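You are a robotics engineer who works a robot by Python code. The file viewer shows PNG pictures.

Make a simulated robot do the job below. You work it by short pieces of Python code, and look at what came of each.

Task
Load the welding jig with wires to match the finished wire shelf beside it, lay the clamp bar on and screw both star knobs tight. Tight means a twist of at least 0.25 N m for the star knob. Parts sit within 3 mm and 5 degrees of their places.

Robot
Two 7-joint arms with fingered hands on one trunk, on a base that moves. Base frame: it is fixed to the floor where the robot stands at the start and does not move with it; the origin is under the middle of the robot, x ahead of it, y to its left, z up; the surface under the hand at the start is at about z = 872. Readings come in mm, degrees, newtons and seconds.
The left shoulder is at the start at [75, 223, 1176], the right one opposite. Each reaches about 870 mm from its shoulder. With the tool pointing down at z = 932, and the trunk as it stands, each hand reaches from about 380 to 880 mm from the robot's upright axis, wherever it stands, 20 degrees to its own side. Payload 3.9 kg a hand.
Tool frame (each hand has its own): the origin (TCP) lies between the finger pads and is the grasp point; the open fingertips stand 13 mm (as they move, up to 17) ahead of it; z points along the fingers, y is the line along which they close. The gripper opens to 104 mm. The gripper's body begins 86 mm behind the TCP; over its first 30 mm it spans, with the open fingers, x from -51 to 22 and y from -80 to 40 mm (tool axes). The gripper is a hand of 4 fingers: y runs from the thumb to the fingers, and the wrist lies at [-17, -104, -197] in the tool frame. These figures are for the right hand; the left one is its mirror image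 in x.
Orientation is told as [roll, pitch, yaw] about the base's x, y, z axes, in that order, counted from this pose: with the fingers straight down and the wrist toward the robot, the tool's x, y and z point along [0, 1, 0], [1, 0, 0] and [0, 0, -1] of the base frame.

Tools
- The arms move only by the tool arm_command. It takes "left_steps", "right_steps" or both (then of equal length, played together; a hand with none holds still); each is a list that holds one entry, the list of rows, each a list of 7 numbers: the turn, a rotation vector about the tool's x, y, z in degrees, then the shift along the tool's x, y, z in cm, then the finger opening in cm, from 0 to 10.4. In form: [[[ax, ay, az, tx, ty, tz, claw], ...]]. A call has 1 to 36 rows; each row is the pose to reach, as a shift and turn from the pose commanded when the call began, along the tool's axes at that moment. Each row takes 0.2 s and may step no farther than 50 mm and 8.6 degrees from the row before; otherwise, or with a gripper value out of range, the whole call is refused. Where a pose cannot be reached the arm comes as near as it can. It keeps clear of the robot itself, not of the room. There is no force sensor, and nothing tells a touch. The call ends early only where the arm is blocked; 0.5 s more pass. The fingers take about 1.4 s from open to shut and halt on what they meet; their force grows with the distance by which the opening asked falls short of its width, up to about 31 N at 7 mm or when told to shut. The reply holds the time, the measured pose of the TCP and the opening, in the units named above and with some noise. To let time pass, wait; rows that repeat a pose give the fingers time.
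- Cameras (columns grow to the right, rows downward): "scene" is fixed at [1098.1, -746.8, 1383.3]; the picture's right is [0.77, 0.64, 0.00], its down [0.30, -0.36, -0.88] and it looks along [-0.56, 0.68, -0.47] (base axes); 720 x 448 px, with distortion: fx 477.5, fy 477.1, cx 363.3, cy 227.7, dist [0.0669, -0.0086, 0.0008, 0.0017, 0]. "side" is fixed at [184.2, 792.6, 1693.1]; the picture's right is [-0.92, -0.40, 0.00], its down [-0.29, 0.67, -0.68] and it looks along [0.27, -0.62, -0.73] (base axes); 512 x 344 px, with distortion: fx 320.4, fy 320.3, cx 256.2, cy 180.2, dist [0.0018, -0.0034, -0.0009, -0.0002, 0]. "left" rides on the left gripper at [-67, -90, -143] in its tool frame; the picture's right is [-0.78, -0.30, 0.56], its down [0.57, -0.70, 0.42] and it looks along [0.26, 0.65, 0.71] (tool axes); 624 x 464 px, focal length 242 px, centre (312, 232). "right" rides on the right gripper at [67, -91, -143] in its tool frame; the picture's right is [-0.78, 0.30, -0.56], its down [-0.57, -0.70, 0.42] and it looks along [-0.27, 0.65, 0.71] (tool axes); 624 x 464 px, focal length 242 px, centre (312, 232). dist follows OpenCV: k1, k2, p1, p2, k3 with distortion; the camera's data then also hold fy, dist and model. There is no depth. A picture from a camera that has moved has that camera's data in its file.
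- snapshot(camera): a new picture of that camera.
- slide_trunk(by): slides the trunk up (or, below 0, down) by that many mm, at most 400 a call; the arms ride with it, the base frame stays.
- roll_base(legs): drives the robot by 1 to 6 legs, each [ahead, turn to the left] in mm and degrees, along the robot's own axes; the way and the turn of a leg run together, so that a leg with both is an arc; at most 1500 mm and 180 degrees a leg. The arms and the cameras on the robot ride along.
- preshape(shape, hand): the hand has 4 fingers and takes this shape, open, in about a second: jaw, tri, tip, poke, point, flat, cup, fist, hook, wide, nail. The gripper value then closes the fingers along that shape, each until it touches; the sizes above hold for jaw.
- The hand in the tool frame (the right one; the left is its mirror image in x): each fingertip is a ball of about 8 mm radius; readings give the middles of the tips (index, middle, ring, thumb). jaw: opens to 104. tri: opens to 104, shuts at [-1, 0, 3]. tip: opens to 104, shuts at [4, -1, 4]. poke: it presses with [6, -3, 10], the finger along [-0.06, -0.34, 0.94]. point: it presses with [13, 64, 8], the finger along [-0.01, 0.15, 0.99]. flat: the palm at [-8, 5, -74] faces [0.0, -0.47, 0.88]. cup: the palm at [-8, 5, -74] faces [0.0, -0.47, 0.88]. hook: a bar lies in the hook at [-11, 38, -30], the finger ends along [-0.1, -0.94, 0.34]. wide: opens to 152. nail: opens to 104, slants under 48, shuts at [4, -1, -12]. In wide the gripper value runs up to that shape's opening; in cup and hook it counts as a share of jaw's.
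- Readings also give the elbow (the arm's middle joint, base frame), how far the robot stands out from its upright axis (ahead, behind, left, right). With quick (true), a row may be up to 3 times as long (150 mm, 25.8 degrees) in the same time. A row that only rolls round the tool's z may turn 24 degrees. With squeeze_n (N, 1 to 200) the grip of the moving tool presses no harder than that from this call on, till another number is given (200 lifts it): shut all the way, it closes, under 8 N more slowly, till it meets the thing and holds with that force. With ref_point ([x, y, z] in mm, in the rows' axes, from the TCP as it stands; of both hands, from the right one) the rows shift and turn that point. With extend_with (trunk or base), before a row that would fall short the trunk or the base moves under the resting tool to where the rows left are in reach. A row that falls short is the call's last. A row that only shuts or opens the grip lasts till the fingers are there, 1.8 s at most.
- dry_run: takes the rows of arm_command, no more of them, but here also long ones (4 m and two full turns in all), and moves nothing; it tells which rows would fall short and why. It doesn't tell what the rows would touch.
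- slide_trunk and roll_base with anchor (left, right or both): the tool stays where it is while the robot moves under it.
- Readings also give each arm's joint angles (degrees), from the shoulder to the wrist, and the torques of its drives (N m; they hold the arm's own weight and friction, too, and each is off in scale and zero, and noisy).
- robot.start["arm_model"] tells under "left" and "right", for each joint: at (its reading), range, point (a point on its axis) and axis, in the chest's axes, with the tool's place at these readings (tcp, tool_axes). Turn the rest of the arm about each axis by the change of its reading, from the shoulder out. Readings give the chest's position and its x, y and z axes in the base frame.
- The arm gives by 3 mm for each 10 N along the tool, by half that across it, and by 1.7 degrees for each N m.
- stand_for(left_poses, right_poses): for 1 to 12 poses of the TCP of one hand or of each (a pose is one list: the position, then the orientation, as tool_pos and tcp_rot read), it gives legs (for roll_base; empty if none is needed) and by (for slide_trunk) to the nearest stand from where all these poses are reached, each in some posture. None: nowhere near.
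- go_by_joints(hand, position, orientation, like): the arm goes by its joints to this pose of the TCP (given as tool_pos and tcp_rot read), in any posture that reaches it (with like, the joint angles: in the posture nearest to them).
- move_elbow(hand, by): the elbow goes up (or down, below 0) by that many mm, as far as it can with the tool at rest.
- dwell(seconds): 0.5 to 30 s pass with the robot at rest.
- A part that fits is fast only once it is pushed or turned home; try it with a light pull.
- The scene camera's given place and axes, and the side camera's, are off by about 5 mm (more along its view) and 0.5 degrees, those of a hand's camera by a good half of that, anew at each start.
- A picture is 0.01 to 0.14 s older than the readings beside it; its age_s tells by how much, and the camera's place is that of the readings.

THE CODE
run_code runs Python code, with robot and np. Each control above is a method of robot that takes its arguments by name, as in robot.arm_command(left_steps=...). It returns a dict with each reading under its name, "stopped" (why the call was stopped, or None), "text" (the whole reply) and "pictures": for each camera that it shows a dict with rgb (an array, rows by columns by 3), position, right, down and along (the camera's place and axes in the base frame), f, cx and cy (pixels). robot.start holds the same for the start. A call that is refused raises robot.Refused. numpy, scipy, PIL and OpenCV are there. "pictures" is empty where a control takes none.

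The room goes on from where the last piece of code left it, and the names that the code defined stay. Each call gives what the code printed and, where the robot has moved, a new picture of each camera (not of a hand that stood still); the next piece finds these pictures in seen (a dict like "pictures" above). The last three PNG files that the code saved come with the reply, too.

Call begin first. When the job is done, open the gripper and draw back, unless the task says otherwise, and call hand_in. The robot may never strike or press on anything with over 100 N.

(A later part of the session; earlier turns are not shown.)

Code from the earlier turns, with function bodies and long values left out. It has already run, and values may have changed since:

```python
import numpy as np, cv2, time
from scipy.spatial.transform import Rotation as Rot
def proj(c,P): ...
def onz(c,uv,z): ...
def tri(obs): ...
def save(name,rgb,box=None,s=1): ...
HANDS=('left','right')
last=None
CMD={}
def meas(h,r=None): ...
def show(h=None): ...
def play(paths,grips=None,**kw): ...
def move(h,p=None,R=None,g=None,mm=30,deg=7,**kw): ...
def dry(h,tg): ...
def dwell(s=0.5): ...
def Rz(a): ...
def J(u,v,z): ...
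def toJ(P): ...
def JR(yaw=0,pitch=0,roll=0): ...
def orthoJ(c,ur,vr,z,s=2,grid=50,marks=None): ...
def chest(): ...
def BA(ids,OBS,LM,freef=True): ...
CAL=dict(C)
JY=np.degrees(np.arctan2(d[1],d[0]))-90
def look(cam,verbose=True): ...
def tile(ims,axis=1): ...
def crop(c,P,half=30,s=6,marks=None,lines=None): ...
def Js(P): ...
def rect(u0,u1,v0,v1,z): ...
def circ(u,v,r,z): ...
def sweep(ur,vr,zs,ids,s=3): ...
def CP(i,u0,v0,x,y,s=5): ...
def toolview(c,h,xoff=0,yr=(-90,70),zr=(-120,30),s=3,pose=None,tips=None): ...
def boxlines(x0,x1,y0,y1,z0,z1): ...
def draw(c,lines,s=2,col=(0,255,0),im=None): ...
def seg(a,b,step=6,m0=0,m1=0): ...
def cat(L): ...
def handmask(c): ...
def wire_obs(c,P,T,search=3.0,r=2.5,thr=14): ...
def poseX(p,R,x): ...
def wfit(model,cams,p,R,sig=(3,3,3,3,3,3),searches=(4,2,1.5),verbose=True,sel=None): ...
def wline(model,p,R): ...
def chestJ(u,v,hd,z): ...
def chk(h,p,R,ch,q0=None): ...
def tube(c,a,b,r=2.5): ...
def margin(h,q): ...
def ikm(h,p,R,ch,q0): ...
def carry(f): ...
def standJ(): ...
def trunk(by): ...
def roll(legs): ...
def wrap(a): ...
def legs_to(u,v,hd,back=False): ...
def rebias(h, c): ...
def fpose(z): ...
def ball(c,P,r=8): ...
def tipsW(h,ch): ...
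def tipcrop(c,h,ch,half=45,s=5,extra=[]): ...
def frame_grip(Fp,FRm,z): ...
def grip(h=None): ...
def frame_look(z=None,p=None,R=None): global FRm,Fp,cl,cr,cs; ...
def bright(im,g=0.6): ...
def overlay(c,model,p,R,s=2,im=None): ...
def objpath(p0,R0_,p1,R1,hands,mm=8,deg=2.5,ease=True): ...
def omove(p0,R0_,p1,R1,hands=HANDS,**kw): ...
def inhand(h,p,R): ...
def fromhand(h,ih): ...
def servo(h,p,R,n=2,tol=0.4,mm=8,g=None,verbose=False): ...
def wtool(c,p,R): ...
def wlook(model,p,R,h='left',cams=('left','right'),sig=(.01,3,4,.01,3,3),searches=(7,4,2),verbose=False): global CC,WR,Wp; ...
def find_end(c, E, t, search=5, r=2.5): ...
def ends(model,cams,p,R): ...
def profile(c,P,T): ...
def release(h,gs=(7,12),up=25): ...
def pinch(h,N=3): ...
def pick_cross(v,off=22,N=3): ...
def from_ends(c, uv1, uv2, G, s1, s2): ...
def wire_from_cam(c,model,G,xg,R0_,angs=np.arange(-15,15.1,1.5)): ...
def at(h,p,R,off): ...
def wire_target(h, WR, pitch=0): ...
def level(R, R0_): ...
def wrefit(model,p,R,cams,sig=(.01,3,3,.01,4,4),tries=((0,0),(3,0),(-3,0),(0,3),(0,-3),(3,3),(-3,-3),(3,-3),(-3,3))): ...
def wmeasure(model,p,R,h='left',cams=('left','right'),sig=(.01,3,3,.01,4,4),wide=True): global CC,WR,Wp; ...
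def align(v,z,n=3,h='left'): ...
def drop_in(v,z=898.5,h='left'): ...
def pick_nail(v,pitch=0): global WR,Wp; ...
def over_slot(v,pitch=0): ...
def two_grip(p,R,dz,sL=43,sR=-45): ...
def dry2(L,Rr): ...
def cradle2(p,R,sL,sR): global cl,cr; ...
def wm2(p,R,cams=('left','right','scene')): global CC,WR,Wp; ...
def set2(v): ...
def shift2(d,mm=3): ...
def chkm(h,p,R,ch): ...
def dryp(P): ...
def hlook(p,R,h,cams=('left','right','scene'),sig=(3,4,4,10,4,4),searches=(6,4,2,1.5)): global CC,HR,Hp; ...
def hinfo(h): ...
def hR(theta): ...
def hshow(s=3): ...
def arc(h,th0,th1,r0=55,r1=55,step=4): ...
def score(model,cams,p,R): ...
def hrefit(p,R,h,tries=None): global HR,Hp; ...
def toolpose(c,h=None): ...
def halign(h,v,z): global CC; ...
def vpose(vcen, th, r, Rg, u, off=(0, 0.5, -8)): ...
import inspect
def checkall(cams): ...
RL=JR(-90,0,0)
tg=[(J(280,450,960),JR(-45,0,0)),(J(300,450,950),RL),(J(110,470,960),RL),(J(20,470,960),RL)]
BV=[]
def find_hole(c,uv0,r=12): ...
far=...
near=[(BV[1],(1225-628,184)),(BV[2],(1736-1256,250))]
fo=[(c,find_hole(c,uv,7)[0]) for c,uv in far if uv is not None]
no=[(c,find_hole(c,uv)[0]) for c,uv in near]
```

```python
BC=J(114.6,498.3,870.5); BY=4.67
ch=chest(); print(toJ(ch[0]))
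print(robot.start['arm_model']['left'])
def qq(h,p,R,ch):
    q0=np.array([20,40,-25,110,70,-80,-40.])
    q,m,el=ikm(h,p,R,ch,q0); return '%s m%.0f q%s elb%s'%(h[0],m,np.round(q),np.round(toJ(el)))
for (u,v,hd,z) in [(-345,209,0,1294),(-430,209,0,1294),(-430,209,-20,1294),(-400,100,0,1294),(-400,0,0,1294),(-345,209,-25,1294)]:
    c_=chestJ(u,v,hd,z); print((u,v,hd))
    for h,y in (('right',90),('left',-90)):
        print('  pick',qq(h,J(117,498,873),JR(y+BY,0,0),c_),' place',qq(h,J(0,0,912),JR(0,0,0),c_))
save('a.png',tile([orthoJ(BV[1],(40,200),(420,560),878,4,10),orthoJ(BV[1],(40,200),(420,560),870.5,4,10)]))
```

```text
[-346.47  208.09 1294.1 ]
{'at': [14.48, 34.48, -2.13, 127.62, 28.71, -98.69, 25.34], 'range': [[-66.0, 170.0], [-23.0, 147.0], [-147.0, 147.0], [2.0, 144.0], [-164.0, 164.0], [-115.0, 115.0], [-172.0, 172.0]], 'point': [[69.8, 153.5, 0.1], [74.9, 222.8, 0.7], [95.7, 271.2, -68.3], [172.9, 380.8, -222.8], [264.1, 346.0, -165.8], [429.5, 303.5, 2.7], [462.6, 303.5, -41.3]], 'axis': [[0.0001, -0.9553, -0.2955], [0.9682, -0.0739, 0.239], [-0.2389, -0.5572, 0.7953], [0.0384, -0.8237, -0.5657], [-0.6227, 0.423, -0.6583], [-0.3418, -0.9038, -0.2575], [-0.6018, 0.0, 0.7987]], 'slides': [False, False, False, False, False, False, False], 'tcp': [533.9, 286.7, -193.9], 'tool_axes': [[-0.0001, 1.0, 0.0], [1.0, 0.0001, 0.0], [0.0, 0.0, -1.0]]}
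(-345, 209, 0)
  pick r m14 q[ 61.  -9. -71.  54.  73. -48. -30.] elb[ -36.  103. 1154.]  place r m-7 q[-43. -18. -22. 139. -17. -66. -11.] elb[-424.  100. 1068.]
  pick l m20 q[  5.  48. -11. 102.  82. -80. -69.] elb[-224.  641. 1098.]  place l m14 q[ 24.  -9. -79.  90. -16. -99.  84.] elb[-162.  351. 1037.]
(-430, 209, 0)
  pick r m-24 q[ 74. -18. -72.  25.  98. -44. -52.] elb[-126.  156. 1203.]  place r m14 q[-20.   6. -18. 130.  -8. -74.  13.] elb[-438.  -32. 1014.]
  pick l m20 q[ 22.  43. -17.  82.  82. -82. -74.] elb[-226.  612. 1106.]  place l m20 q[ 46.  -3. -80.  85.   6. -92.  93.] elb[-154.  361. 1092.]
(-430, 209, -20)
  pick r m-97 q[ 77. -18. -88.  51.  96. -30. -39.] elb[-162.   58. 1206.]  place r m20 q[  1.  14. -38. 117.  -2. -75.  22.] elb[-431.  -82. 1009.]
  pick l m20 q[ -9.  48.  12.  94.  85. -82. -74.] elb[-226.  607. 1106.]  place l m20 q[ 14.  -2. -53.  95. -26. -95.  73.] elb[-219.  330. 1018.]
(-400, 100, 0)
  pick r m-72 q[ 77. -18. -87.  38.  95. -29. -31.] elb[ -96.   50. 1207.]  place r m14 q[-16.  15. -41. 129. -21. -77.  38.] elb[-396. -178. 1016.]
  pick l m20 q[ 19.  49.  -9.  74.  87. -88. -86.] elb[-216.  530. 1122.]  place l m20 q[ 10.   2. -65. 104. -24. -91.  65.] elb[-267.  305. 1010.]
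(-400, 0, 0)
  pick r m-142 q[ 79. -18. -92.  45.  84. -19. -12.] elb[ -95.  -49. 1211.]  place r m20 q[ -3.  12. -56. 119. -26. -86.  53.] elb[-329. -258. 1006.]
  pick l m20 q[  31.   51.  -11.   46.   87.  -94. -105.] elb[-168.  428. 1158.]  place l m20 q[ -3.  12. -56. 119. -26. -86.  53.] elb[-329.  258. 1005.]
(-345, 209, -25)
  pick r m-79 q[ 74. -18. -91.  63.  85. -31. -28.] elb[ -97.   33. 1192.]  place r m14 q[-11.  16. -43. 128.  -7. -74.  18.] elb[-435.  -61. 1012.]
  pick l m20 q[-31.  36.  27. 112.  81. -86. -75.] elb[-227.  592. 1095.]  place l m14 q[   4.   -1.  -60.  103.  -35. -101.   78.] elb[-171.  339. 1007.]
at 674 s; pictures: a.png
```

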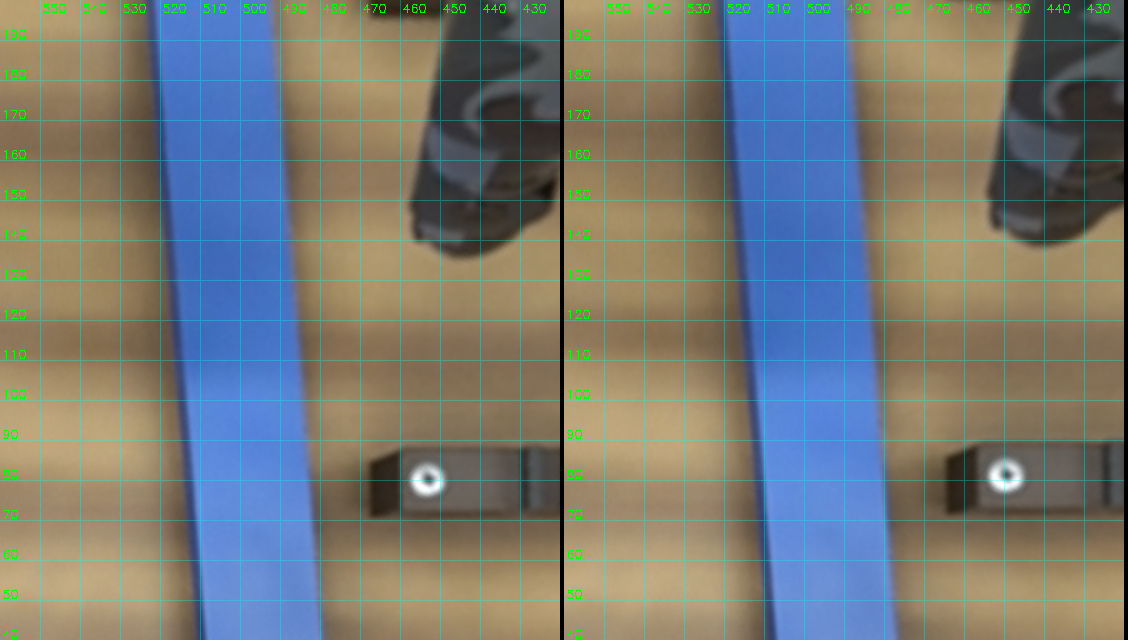

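```python
move('left',J(80,380,1020),JR(-60,0,0),mm=25)
move('right',J(100,-100,1040),JR(50,0,0),mm=25)
print(standJ()); lg=legs_to(-400,100,0,back=True); print(lg)
r=roll(lg); print(standJ()); show()
for h in HANDS: print(h,toJ(CMD[h][0]))
```

```text
[-346.9   209.29    0.07]
[[0, np.float64(64.02231627641137)], [np.float64(-121.50786014670614), 0], [0, np.float64(-64.0883225816722)]]
left meas-cmd [ 1.04 -2.22  0.1   0.08 -0.21 -0.29]
right meas-cmd [-0.31  1.75 -1.   -0.09  0.04 -0.29]
stand [-396.93   99.79   -0.02] z 1294.9
[-396.93   99.79   -0.02]
left pos [ 394.4  268.7 1021.3] rot [0.2, -0.1, -41.5] w 10.3 q [  0.4  33.1  -7.  137.9  56.1 -91.  -20. ] elb [  14.5  359.6 1051.8]
right pos [ 566.6 -175.3 1040.2] rot [0.0, 0.1, 68.5] w 10.1 q [ 11.1 113.2 -26.8 130.5 118.4 -29.5 -29.8] elb [ 291.5 -465.6 1402.6]
left [  30.24  269.82 1021.2 ]
right [  49.48 -210.21 1041.2 ]
at 684 s; pictures: scene, right, left, side
```

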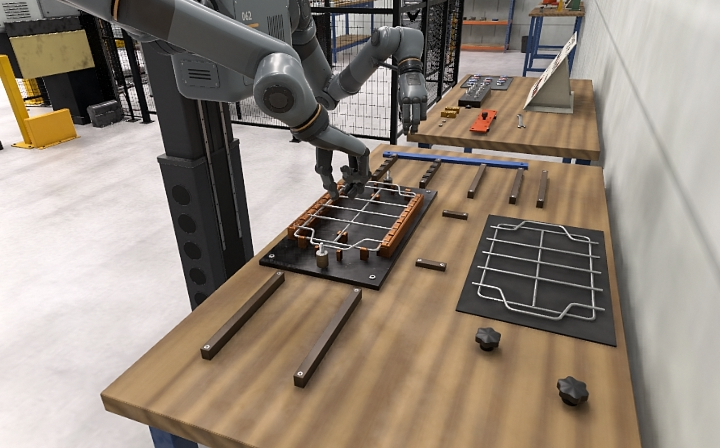

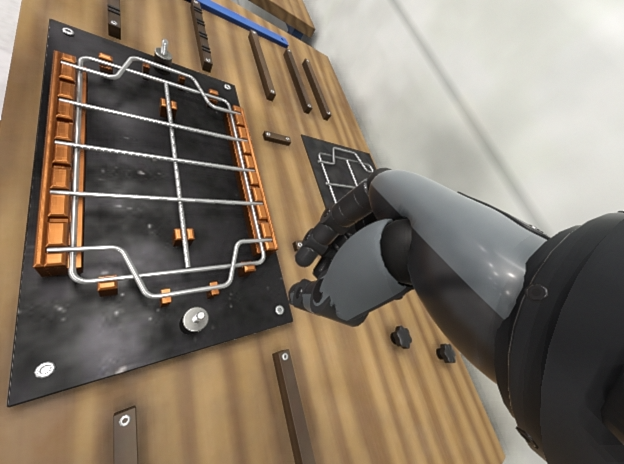

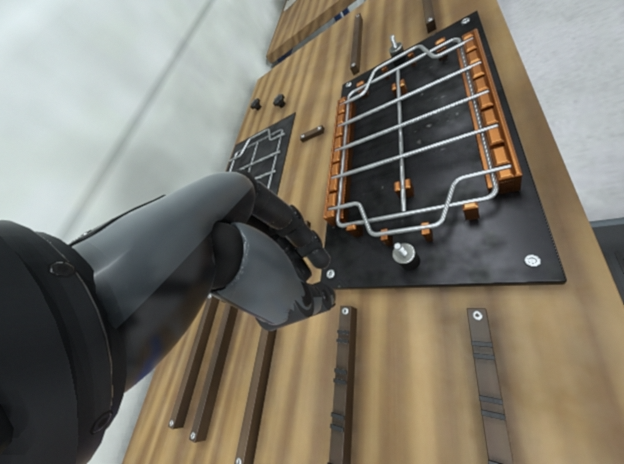

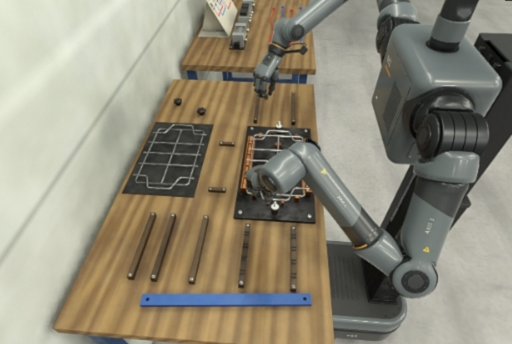

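```python
RB=JR(-90+BY,0,0)
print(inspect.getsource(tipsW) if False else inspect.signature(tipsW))
print(dry('left',[(BC+[0,0,90],RB),(BC+[0,0,2],RB),(BC+[0,0,80],RB),(J(60,250,960),JR(-45,0,0)),(J(0,0,960),JR(0,0,0)),(J(0,0,910),JR(0,0,0))]))
move('left',BC+[0,0,70],RB,mm=25,g=44)
print(dry('right',[(J(120,50,1020),JR(70,0,0)),(J(190,290,950),JR(80,0,0))]))
move('right',J(120,50,1020),JR(70,0,0),mm=25); move('right',J(190,290,950),JR(80,0,0),mm=25)
def tipsT(h):
    p,R=meas(h); return (np.array(last[h+'_fingertips'])-p)@R if h+'_fingertips' in last else None
print([k for k in last.keys()])
for g in (44,36,30,44):
    play({'left':[CMD['left']]*4},{'left':g}); print(g); grip()
```

```text
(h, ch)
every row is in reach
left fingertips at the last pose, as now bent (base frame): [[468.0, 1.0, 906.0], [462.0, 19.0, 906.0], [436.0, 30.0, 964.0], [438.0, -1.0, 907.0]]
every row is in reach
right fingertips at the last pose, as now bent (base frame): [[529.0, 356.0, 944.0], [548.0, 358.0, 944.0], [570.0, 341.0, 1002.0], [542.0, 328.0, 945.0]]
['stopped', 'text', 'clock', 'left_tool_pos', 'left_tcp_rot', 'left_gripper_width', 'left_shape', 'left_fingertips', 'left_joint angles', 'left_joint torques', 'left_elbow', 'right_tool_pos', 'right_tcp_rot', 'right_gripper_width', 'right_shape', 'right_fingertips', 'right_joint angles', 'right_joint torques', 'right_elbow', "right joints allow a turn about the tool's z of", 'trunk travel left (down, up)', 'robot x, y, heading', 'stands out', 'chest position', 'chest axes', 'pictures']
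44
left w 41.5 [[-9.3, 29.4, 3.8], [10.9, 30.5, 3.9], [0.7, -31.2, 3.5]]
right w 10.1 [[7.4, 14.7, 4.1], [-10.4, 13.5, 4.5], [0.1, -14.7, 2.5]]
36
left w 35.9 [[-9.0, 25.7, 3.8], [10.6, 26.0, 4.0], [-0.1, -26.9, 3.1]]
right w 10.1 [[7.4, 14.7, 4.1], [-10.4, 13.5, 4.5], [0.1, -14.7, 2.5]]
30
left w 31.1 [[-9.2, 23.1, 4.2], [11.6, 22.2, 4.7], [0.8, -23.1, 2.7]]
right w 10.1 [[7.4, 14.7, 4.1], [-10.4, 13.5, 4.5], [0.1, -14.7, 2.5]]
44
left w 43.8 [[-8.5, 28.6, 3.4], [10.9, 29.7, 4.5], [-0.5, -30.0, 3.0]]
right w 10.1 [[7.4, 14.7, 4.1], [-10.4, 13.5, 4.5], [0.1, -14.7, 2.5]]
at 697 s; pictures: scene, right, left, side
```

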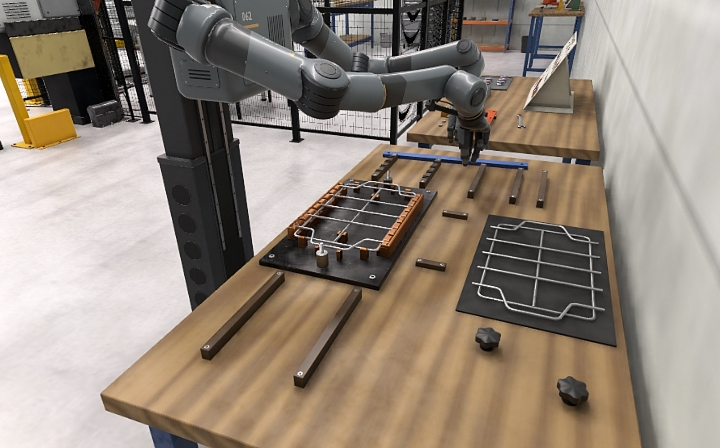

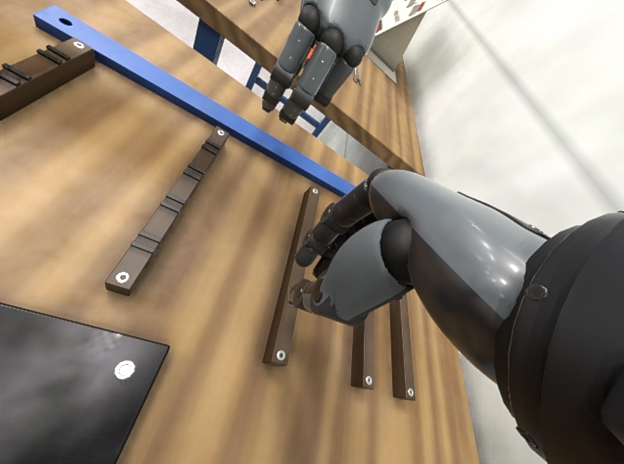

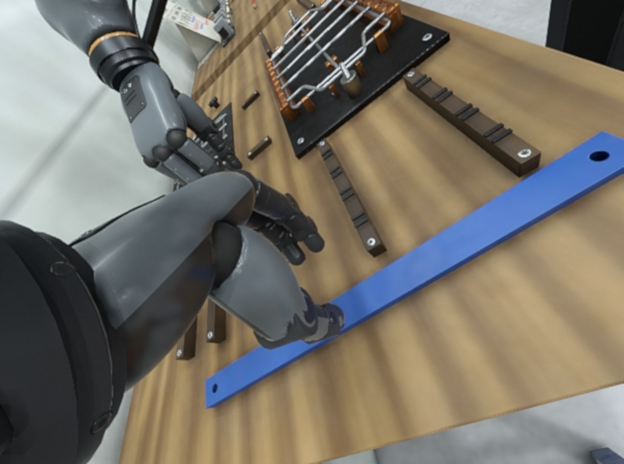

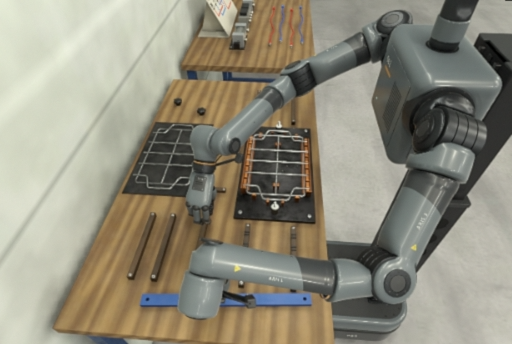

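```python
RB=JR(-90+BY,-1,0)
move('right',J(200,330,935),JR(75,0,0),mm=15)
c=look('left'); rebias('left',c)
c=servo('left',J(114.2,498.3,886),RB,n=2,mm=10,g=40); rebias('left',c)
def zmeas(h,n=3):
    zs=[]
    for i in range(n): dwell(0.5); zs.append(meas(h)[0][2])
    return np.mean(zs)
for z in (878,875,873.5,872.5,871.5):
    move('left',J(114.2,498.3,z),RB,mm=3); zm=zmeas('left',2); c=look('left',False)
    print(z,round(zm,2),toJ(c['true'][0]),np.round(last['left_joint torques'],1))
    if c['true'][0][2]-z>1.0: break
cr=look('right'); grip()
save('a.png',tile([crop(cr,BC,60,5),crop(c,BC,60,5)]))
```

```text
img 354 left screws ['C', 'D', 'r0', 'r1', 'r2', 'r3', 'r7', 'r8', 's0', 's1'] corr [-0.06  1.13 -0.55 -0.06  0.03 -0.09] true-cmd(J) [ 2.99 -2.05  2.45] [-0.04 -0.09 -0.12]
servo left err J [-0.62  0.4  -0.41] rot [-0.24  0.08 -0.16] screws 5
878 877.85 [114.47 498.41 877.2 ] [16.9 11.   5.6  5.   0.   0.1 -0. ]
875 874.4 [115.01 497.72 873.9 ] [17.  10.9  5.5  5.   0.   0.  -0. ]
873.5 872.9 [113.95 498.14 873.53] [15.3 10.5  5.   4.4 -0.2  0.1 -0.1]
872.5 872.55 [114.02 497.93 872.67] [14.3 10.7  5.1  4.1 -0.3  0.2 -0.2]
871.5 872.95 [114.54 497.95 872.02] [14.9  9.8  5.1  3.8 -0.2  0.3 -0.3]
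img 362 right screws ['r0', 'r2', 'r4', 'r5', 'r6', 'r9'] corr [ 0.34 -0.19 -0.36  0.    0.02 -0.13] true-cmd(J) [ 2.    1.44 -0.86] [-0.02  0.17 -0.19]
left w 42.1 [[-9.0, 28.5, 4.2], [11.0, 27.5, 3.8], [0.3, -28.9, 1.8]]
right w 10.1 [[7.4, 14.7, 4.1], [-10.4, 13.5, 4.5], [0.1, -14.7, 2.5]]
at 710 s; pictures: scene, right, left, side, a.png
```

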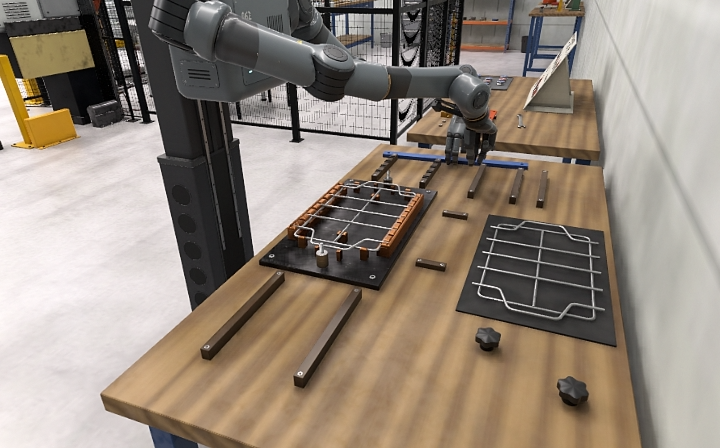

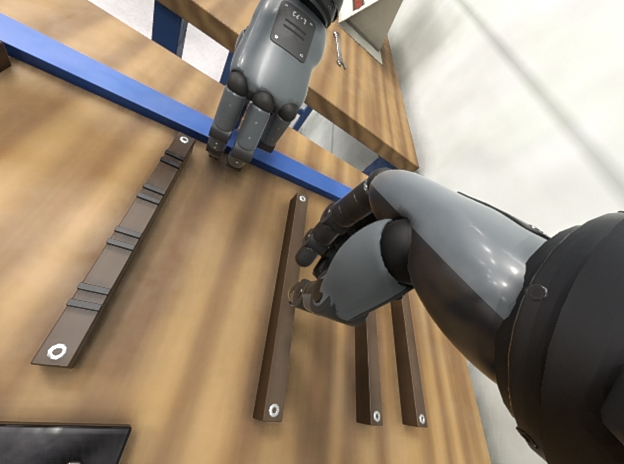

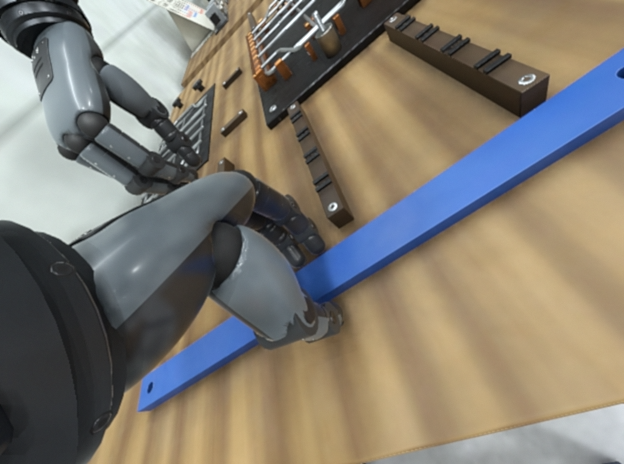

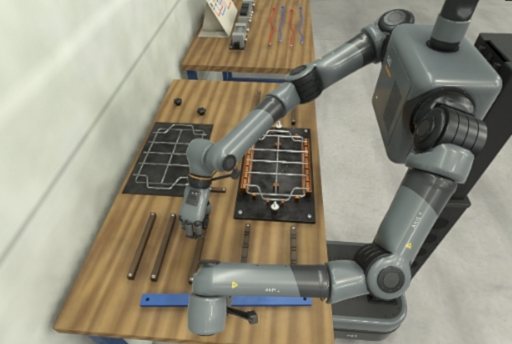

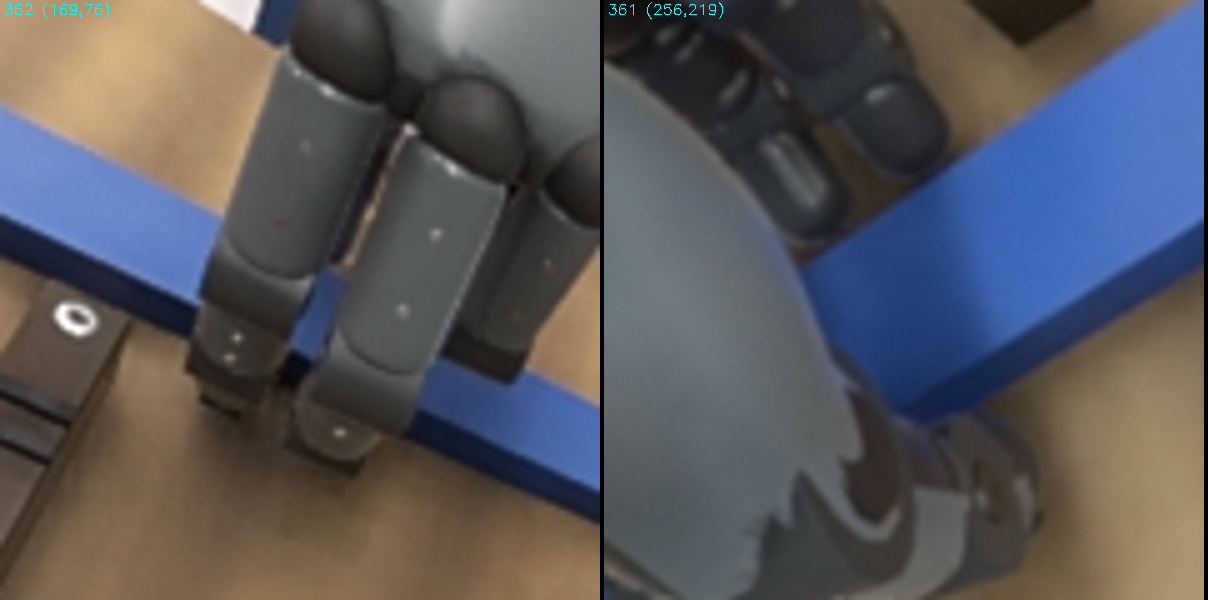

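```python
move('left',J(114.2,498.3,872.2),RB,mm=3)
tq0=np.array(last['left_joint torques'])
play({'left':[CMD['left']]*6},{'left':0},squeeze_n=200); dwell(0.5); grip()
print(np.round(last['left_joint torques'],1),toJ(meas('left')[0]))
c0=look('left',False)
move('left',J(114.2,498.3,880),RB,mm=2); dwell(0.5); grip(); c1=look('left',False); cr1=look('right',False)
print(np.round(last['left_joint torques'],1),toJ(meas('left')[0]))
dwell(3); grip(); c2=look('left',False); cr2=look('right',False)
save('a.png',tile([c0['rgb'],c1['rgb'],c2['rgb']]))
save('b.png',tile([crop(cr,BC,90,3),crop(cr1,BC,90,3),crop(cr2,BC,90,3)]))
```

```text
left w 23.1 [[-8.6, 19.6, 3.7], [10.9, 20.0, 3.5], [0.3, -20.8, 2.4]]
right w 10.1 [[7.4, 14.7, 4.1], [-10.4, 13.5, 4.5], [0.1, -14.7, 2.5]]
[15.6  9.6  4.8  4.5  0.1  0.2 -0.1] [114.27 497.46 872.8 ]
left w 22.9 [[-8.6, 19.6, 3.7], [11.0, 19.6, 4.6], [1.2, -20.5, 1.9]]
right w 10.1 [[7.4, 14.7, 4.1], [-10.4, 13.5, 4.5], [0.1, -14.7, 2.5]]
[19.9 11.9  6.4  5.8  0.3  0.  -0. ] [113.79 497.3  877.5 ]
left w 22.8 [[-8.6, 19.6, 3.7], [11.0, 19.7, 3.2], [-0.1, -20.0, 1.4]]
right w 10.1 [[7.4, 14.7, 4.1], [-10.4, 13.5, 4.5], [0.1, -14.7, 2.5]]
at 718 s; pictures: scene, left, side, a.png, b.png
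```

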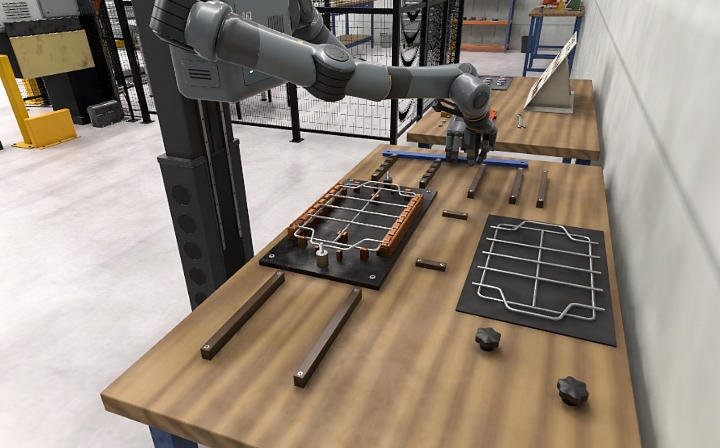

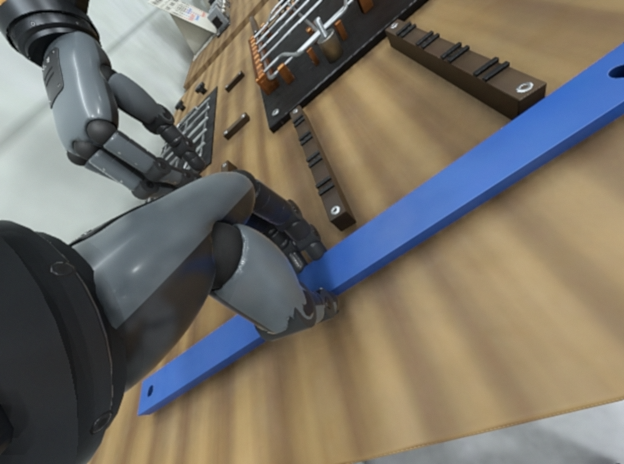

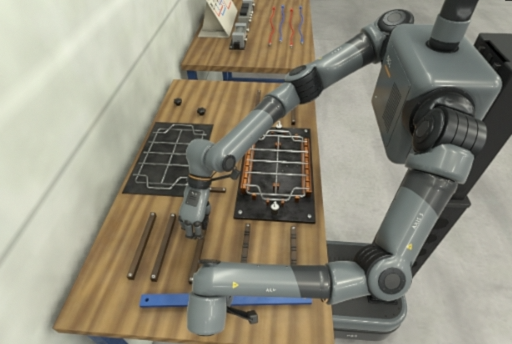

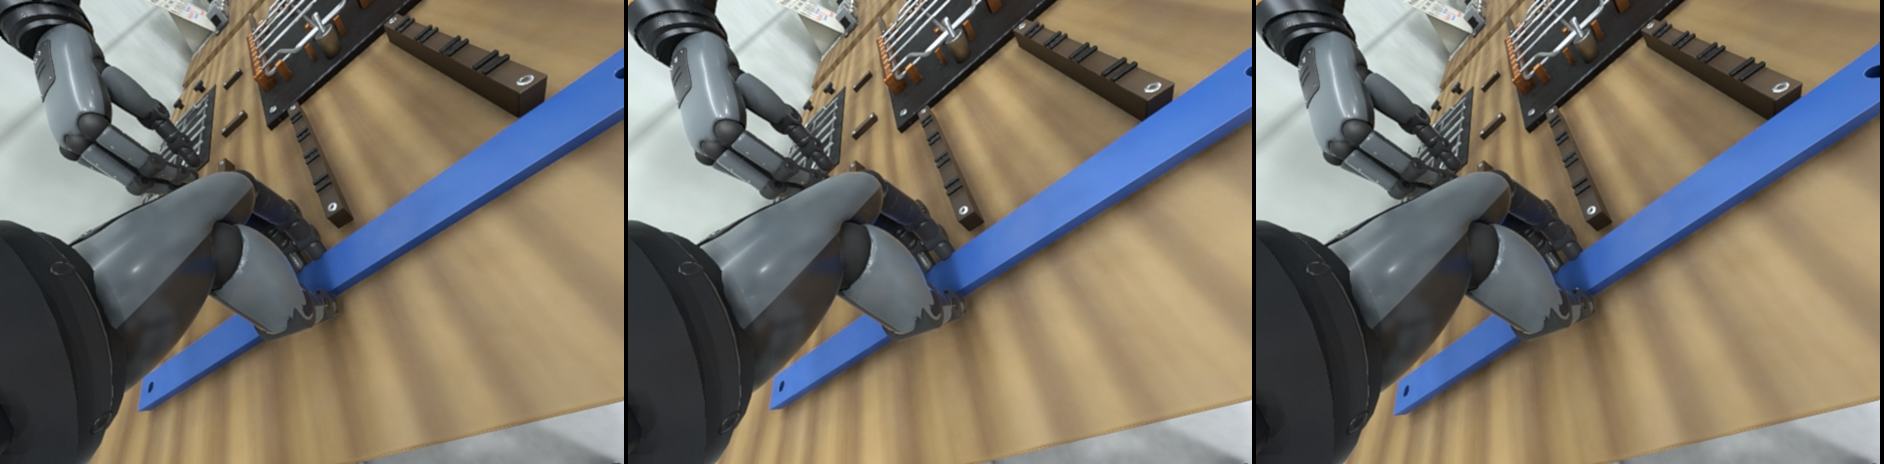

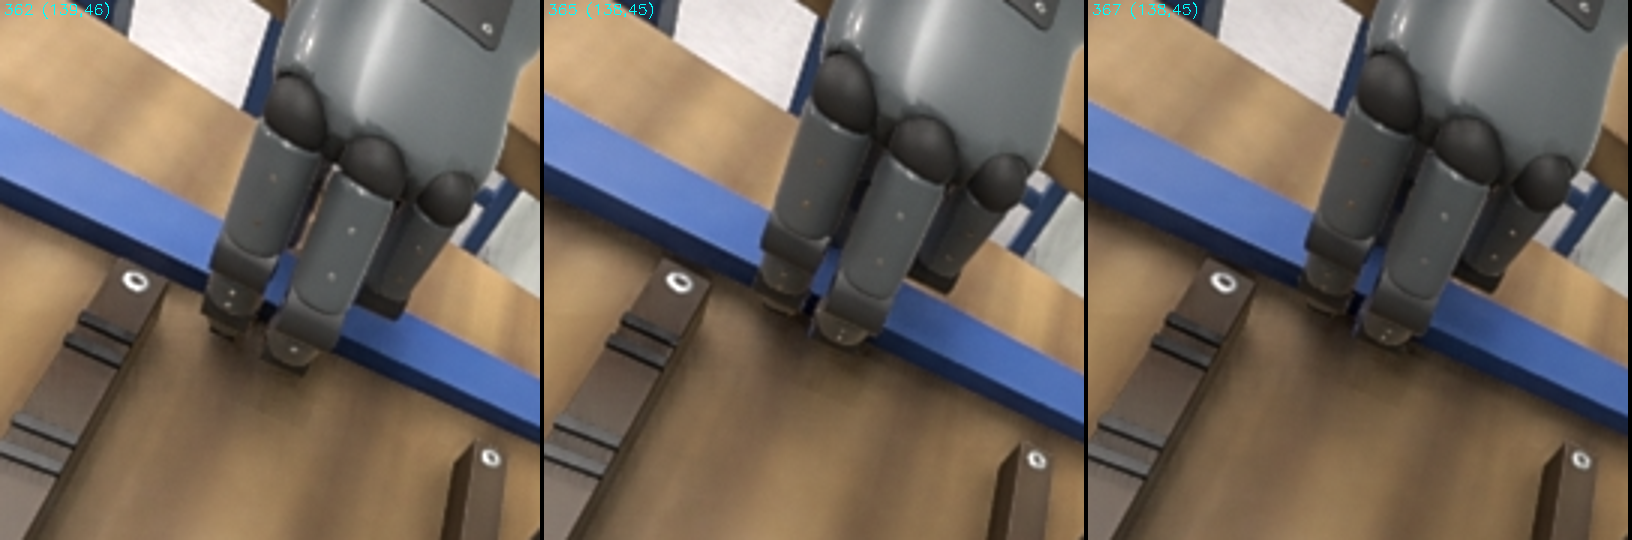

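```python
move('left',J(114.2,498.3,874.5),RB,mm=2); dwell(0.5); grip()
print(np.round(last['left_joint torques'],1),toJ(meas('left')[0]))
play({'left':[CMD['left']]*4},{'left':40}); 
move('left',J(114.2,498.3,945),RB,mm=10); dwell(0.6)
c=look('left')
def bar_holes(c,pts,z=870.5,r=10):
    out=[]
    for P in pts:
        uv=proj(c,P); uv2,a=find_hole(c,uv,r); out.append(onz(c,uv2,z))
    return out
HN,HF=bar_holes(c,[J(-89.7,481.6,870.5),J(319,515,870.5)]); print(toJ(HN),toJ(HF))
print(last['text'])
```

```text
left w 22.8 [[-8.6, 19.6, 3.7], [11.0, 19.7, 3.2], [-0.1, -20.0, 1.4]]
right w 10.1 [[7.4, 14.7, 4.1], [-10.4, 13.5, 4.5], [0.1, -14.7, 2.5]]
[18.9 11.7  6.2  5.9  0.3  0.  -0. ] [114.15 498.34 873.2 ]
img 368 left screws ['C', 'D', 'r0', 'r1', 'r2', 'r3', 'r7', 'r8', 's0', 's1'] corr [-0.1   0.48  0.5  -0.12  0.1   0.05] true-cmd(J) [ 0.29 -0.43  0.45] [-0.08  0.13  0.37]
[-89.83 479.34 870.5 ] [318.81 518.2  870.5 ]
clock: 723.9
left_tool_pos: [399.9, 512.7, 944.9]
left_tcp_rot: [0.0, -1.0, -66.0]
left_gripper_width: 40.8
left_shape: tri
left_fingertips: [[-8.6, 28.1, 4.0], [11.1, 27.6, 3.4], [30.6, -6.8, -53.8], [-0.3, -29.6, 3.4]]
left_joint angles: [16.9, 45.1, 4.3, 83.9, 82.3, -100.1, -78.8]
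left_joint torques: [16.91, 10.69, 5.97, 4.71, 0.05, 0.17, -0.06]
left_elbow: [73.7, 429.7, 1114.1]
right_tool_pos: [535.3, 385.9, 933.6]
right_tcp_rot: [0.2, 0.2, 93.8]
right_gripper_width: 10.1
right_shape: tri
right_fingertips: [[7.4, 14.7, 4.1], [-10.4, 13.5, 4.5], [-30.4, -5.9, -53.8], [0.1, -14.7, 2.5]]
right_joint angles: [72.0, -6.2, -63.8, 39.8, 77.6, -48.0, -24.2]
right_joint torques: [11.84, 0.64, 6.15, 4.48, -0.45, 0.71, 0.08]
right_elbow: [393.4, -21.9, 1201.5]
trunk travel left (down, up): [-747.0, 193.0]
robot x, y, heading: [45.0, -33.5, 19.0]
stands out: [656.0, 237.0, 557.0, 300.0]
chest position: [42.7, -29.2, 1294.4]
chest axes: [[0.9461, 0.3238, -0.0002], [-0.3238, 0.9461, -0.0002], [0.0001, 0.0003, 1.0]]
at 724 s; pictures: scene, left, side
```

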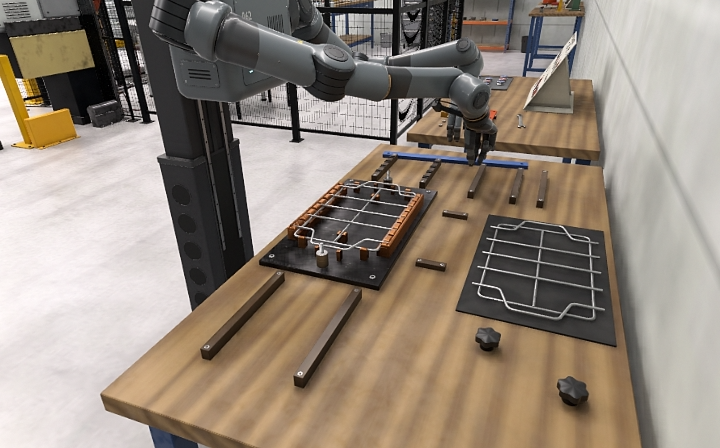

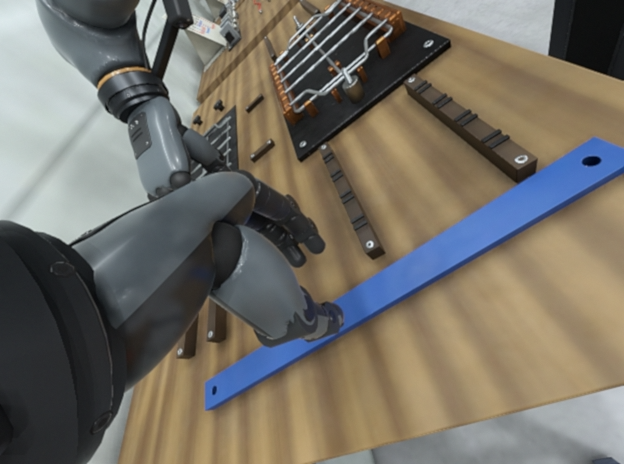

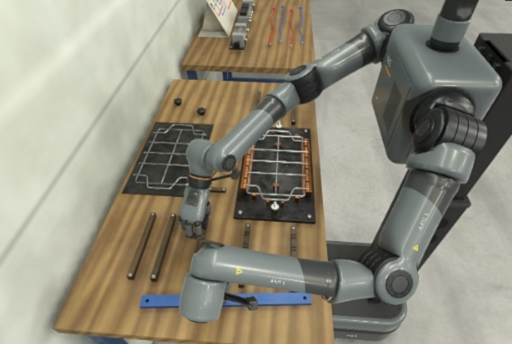

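```python
d=(HF-HN); d/=np.linalg.norm(d); BY=np.degrees(np.arctan2(d[1],d[0]))-JY; print(BY)
save('b.png',tile([orthoJ(c,(-120,120),(380,520),878,4,10)]))
RB=JR(-90+BY,-0.5,0)
G=HN+75*d
move('right',J(130,300,950),JR(80,0,0),mm=15)
print(dry('left',[(G+[0,0,70],RB),(G+[0,0,2],RB)]))
move('left',G+[0,0,70],RB,mm=20)
c=look('left',False); rebias('left',c)
c=servo('left',G+[0,0,14],RB,n=2,mm=10,g=40); rebias('left',c)
move('left',G+[0,0,4],RB,mm=4); dwell(0.5); print(np.round(last['left_joint torques'],1))
move('left',G+[0,0,1],RB,mm=2); dwell(0.5); print(np.round(last['left_joint torques'],1))
c=look('left'); cr=look('right'); print(toJ(c['true'][0]))
save('a.png',tile([crop(cr,G,70,4),crop(c,G,70,4)]))
```

```text
5.4322041167828345
every row is in reach
left fingertips at the last pose, as now bent (base frame): [[285.0, 430.0, 868.0], [303.0, 438.0, 868.0], [305.0, 479.0, 926.0], [269.0, 486.0, 869.0]]
servo left err J [0.26 0.32 0.07] rot [-0.15 -0.13 -0.22] screws 3
[ 7.8  9.9  6.   4.9  0.   0.1 -0.1]
[ 6.2  8.9  5.2  4.3  0.  -0.1 -0.1]
img 372 left screws ['D', 'r0', 'r1', 'r3'] corr [-0.44  0.52 -0.55 -0.15  0.07  0.06] true-cmd(J) [-0.32  0.09  0.45] [0.31 0.09 0.19]
img 373 right screws ['C', 'r0', 'r2', 'r3', 'r4', 'r5', 'r6'] corr [ 0.57  0.78 -0.11  0.04  0.01 -0.11] true-cmd(J) [ 1.14  0.46 -1.01] [ 0.19  0.04 -0.38]
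[-15.49 486.52 871.95]
at 734 s; pictures: scene, right, left, side, b.png, a.png
```

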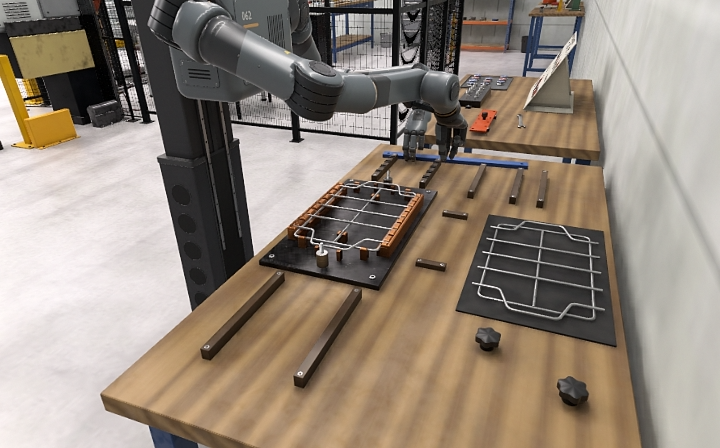

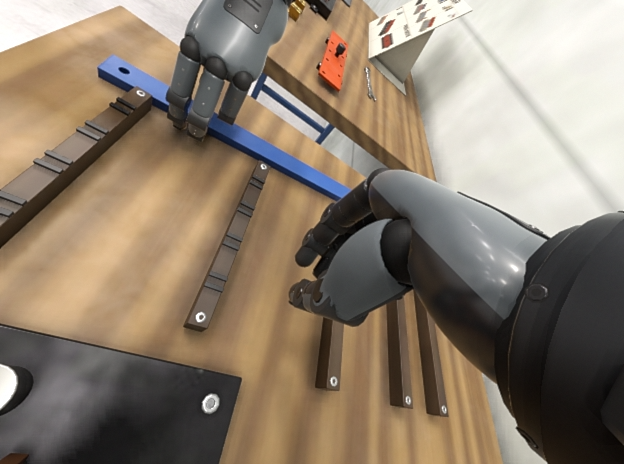

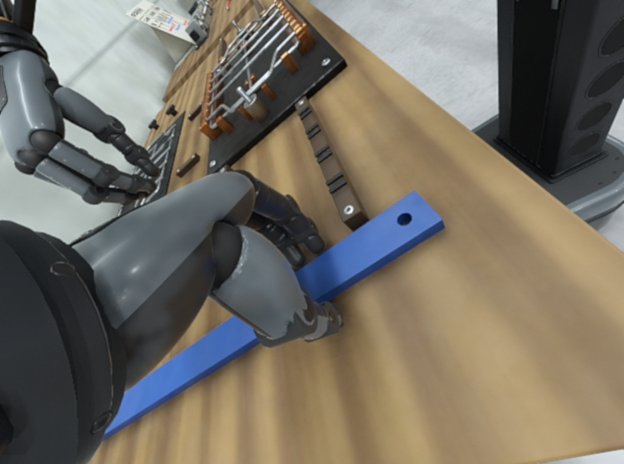

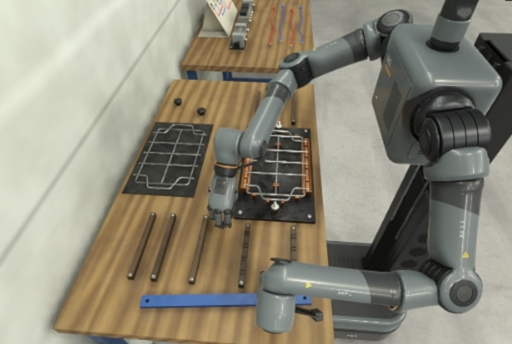

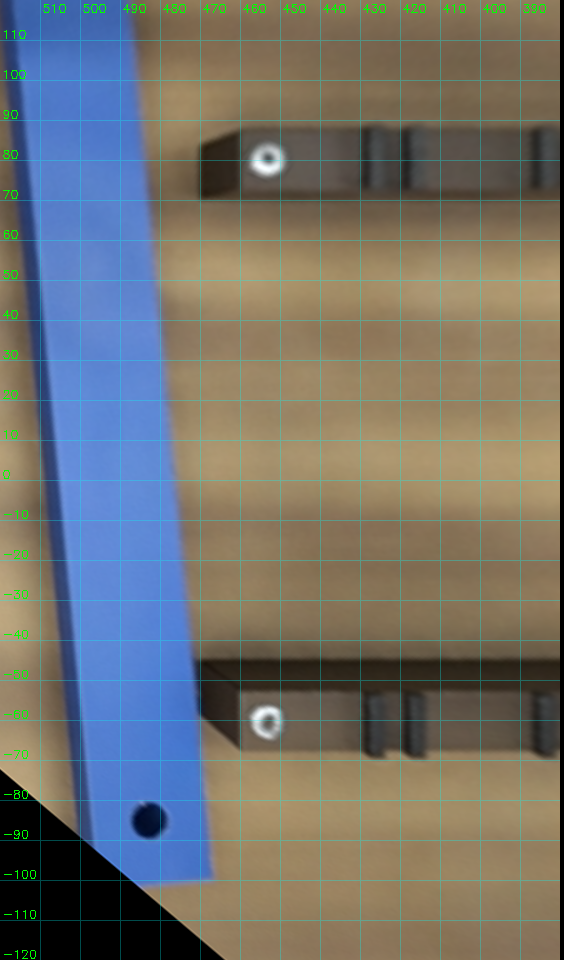

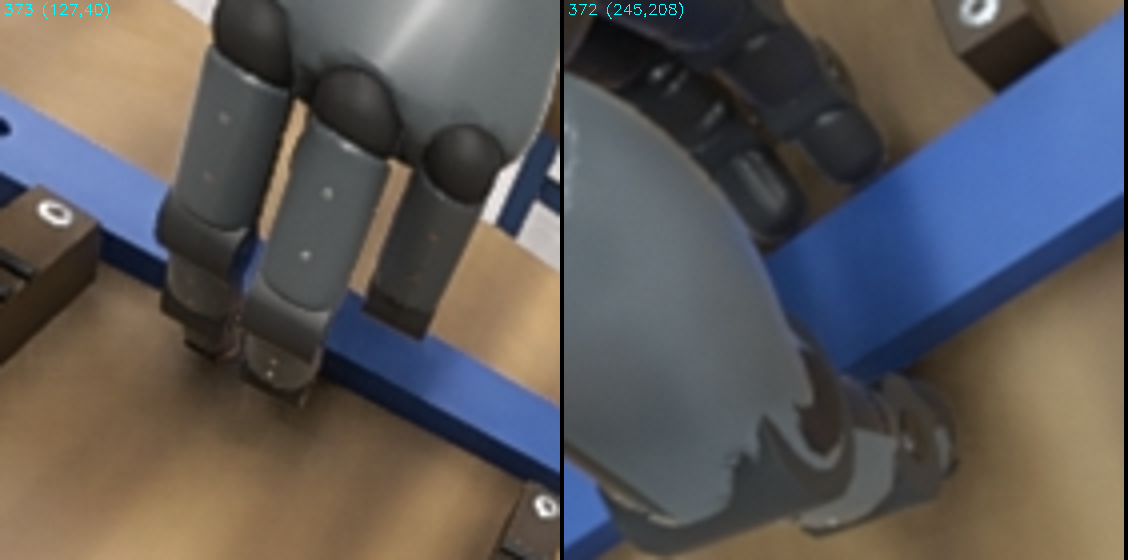

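```python
PV=HF+17*d; PV[2]=860.0
nrm=np.cross([0,0,1],d)
def barmove(p0,R0_,pit_,yw):
    Q=Rz(yw)@Rot.from_rotvec(np.radians(pit_)*nrm).as_matrix()
    return PV+Q@(p0-PV),Q@R0_
p0=G+[0,0,2.2]; R0_=CMD['left'][1]
seq=[(0.6,0),(1.6,0),(2.8,0),(3.8,0),(4.2,0.3),(4.2,1.2),(4.2,2.3),(4.2,3.1),(4.0,3.45),(3.5,3.45),(3.0,3.45),(2.7,3.45),(2.5,3.45)]
path=[barmove(p0,R0_,a,b) for a,b in seq]; print([np.round(toJ(p),1) for p,R in path[3::3]])
dryp({'left':path})
play({'left':[CMD['left']]*3+path},{'left':0},squeeze_n=200); dwell(0.5); grip()
print(np.round(last['left_joint torques'],1),toJ(meas('left')[0]))
c=look('left'); cr=look('right')
save('a.png',tile([crop(cr,G,70,4),crop(c,G,70,4)]))
```

```text
[array([-13.6, 486.6, 896. ]), array([-11.7, 472.6, 898.5]), array([-11.1, 465.6, 894.2]), array([-11.6, 465.5, 888.1])]
left w 21.3 [[-8.8, 18.6, 4.2], [11.5, 19.4, 2.5], [0.0, -22.1, 2.1]]
right w 10.1 [[7.4, 14.7, 4.1], [-10.4, 13.5, 4.5], [0.1, -14.7, 2.5]]
[ 6.4  8.4  5.   4.1 -0.1  0.  -0.1] [ -9.38 465.03 890.2 ]
img 374 left screws ['D', 'r1'] corr [-0.64 -0.26  0.13 -0.06  0.02 -0.05] true-cmd(J) [ 1.58 -0.53  2.27] [ 0.26 -0.12  0.03]
img 375 right screws ['C', 'r0', 'r2', 'r4', 'r5', 'r6'] corr [ 0.57  0.78 -0.17  0.08  0.   -0.13] true-cmd(J) [ 1.07  0.43 -1.07] [ 0.22  0.02 -0.4 ]
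at 737 s; pictures: scene, left, side, a.png
```

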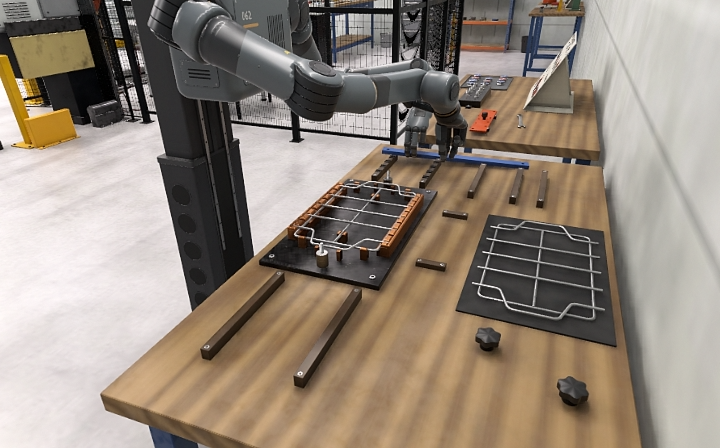

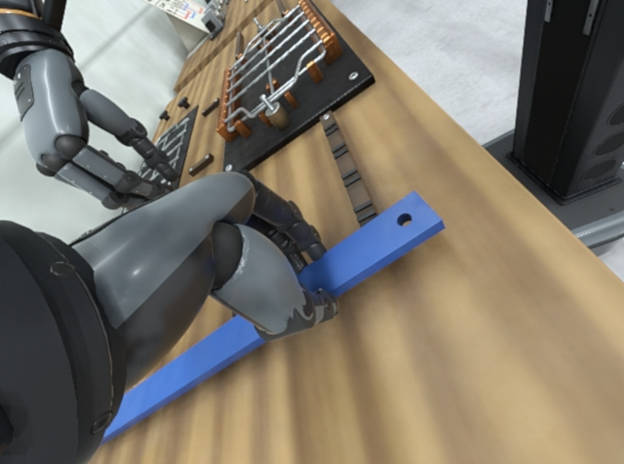

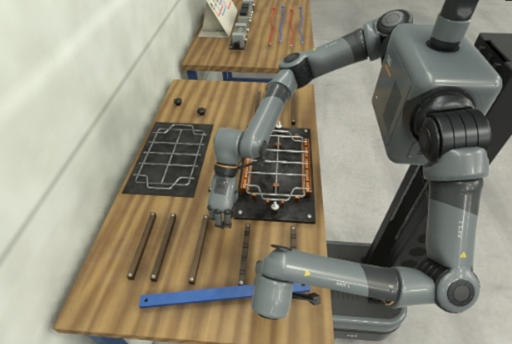

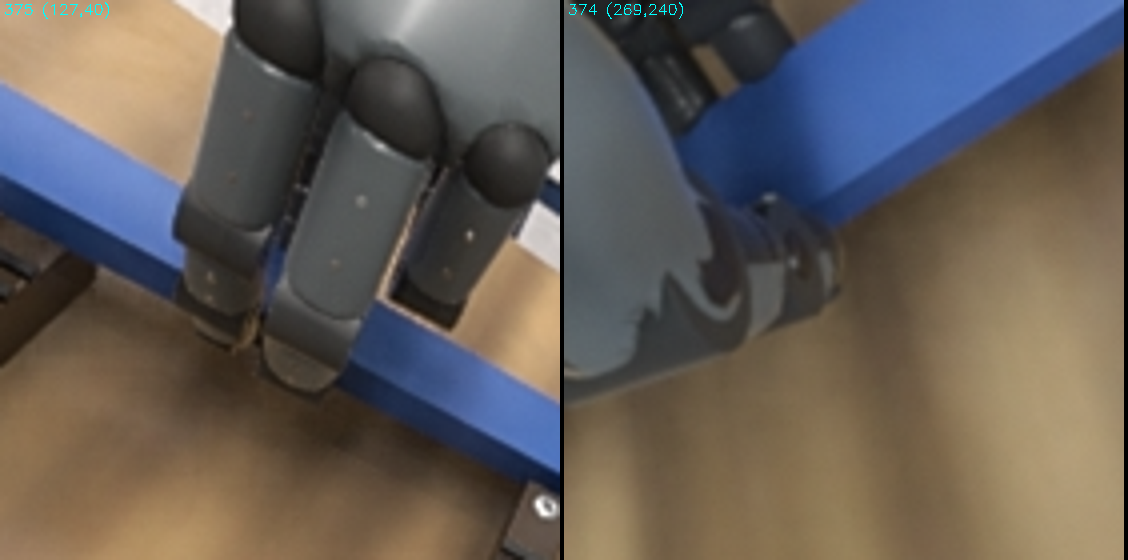

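```python
move('left',CMD['left'][0]+[0,0,1.5],mm=2)
play({'left':[CMD['left']]*4},{'left':42})
move('left',CMD['left'][0]+[0,0,60],mm=10); dwell(0.6); cA=look('left')
move('left',J(116,485,955),JR(-81,0,0),mm=20); dwell(0.6); cB=look('left')
move('right',J(200,320,940),JR(75,0,0),mm=15); dwell(0.5); cr=look('right')
hn0=barmove(HN,np.eye(3),2.65,3.45)[0]; hf0=barmove(HF,np.eye(3),2.65,3.45)[0]; print(toJ(hn0),toJ(hf0))
no=[(c,find_hole(c,proj(c,hn0),12)[0]) for c in (cA,cB)]; fo=[(c,find_hole(c,proj(c,hf0),8)[0]) for c in (cB,)]
print(toJ(tri(no)[0]),tri(no)[1],[toJ(onz(c,uv,hn0[2])) for c,uv in no],[toJ(onz(c,uv,hf0[2])) for c,uv in fo])
save('a.png',tile([cA['rgb'],cB['rgb'],cr['rgb']]))
```

```text
img 376 left screws ['D', 'r1', 'r9'] corr [ 0.62  0.23 -0.45  0.04 -0.01  0.05] true-cmd(J) [-0.28 -0.1  -0.58] [ 0.31  0.02 -0.01]
img 377 left screws ['C', 'D', 'r0', 'r1', 'r2', 'r7', 'r8'] corr [ 0.55  0.87  0.68 -0.05  0.09  0.03] true-cmd(J) [1.58 0.24 1.48] [0.26 0.15 0.11]
img 378 right screws ['r0', 'r2', 'r4', 'r5', 'r6', 'r9'] corr [-0.67  0.78  0.52  0.1   0.04 -0.04] true-cmd(J) [ 2.7   2.4  -0.58] [ 0.    0.18 -0.03]
[-85.7  453.95 890.25] [319.44 517.26 871.27]
[-83.5  454.22 892.41] [[0.1, 0.1], [-0.1, -0.1]] [array([-83.48, 453.14, 890.25]), array([-84.77, 453.17, 890.25])] [array([321.6 , 517.65, 871.27])]
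at 746 s; pictures: scene, right, left, side, a.png
```

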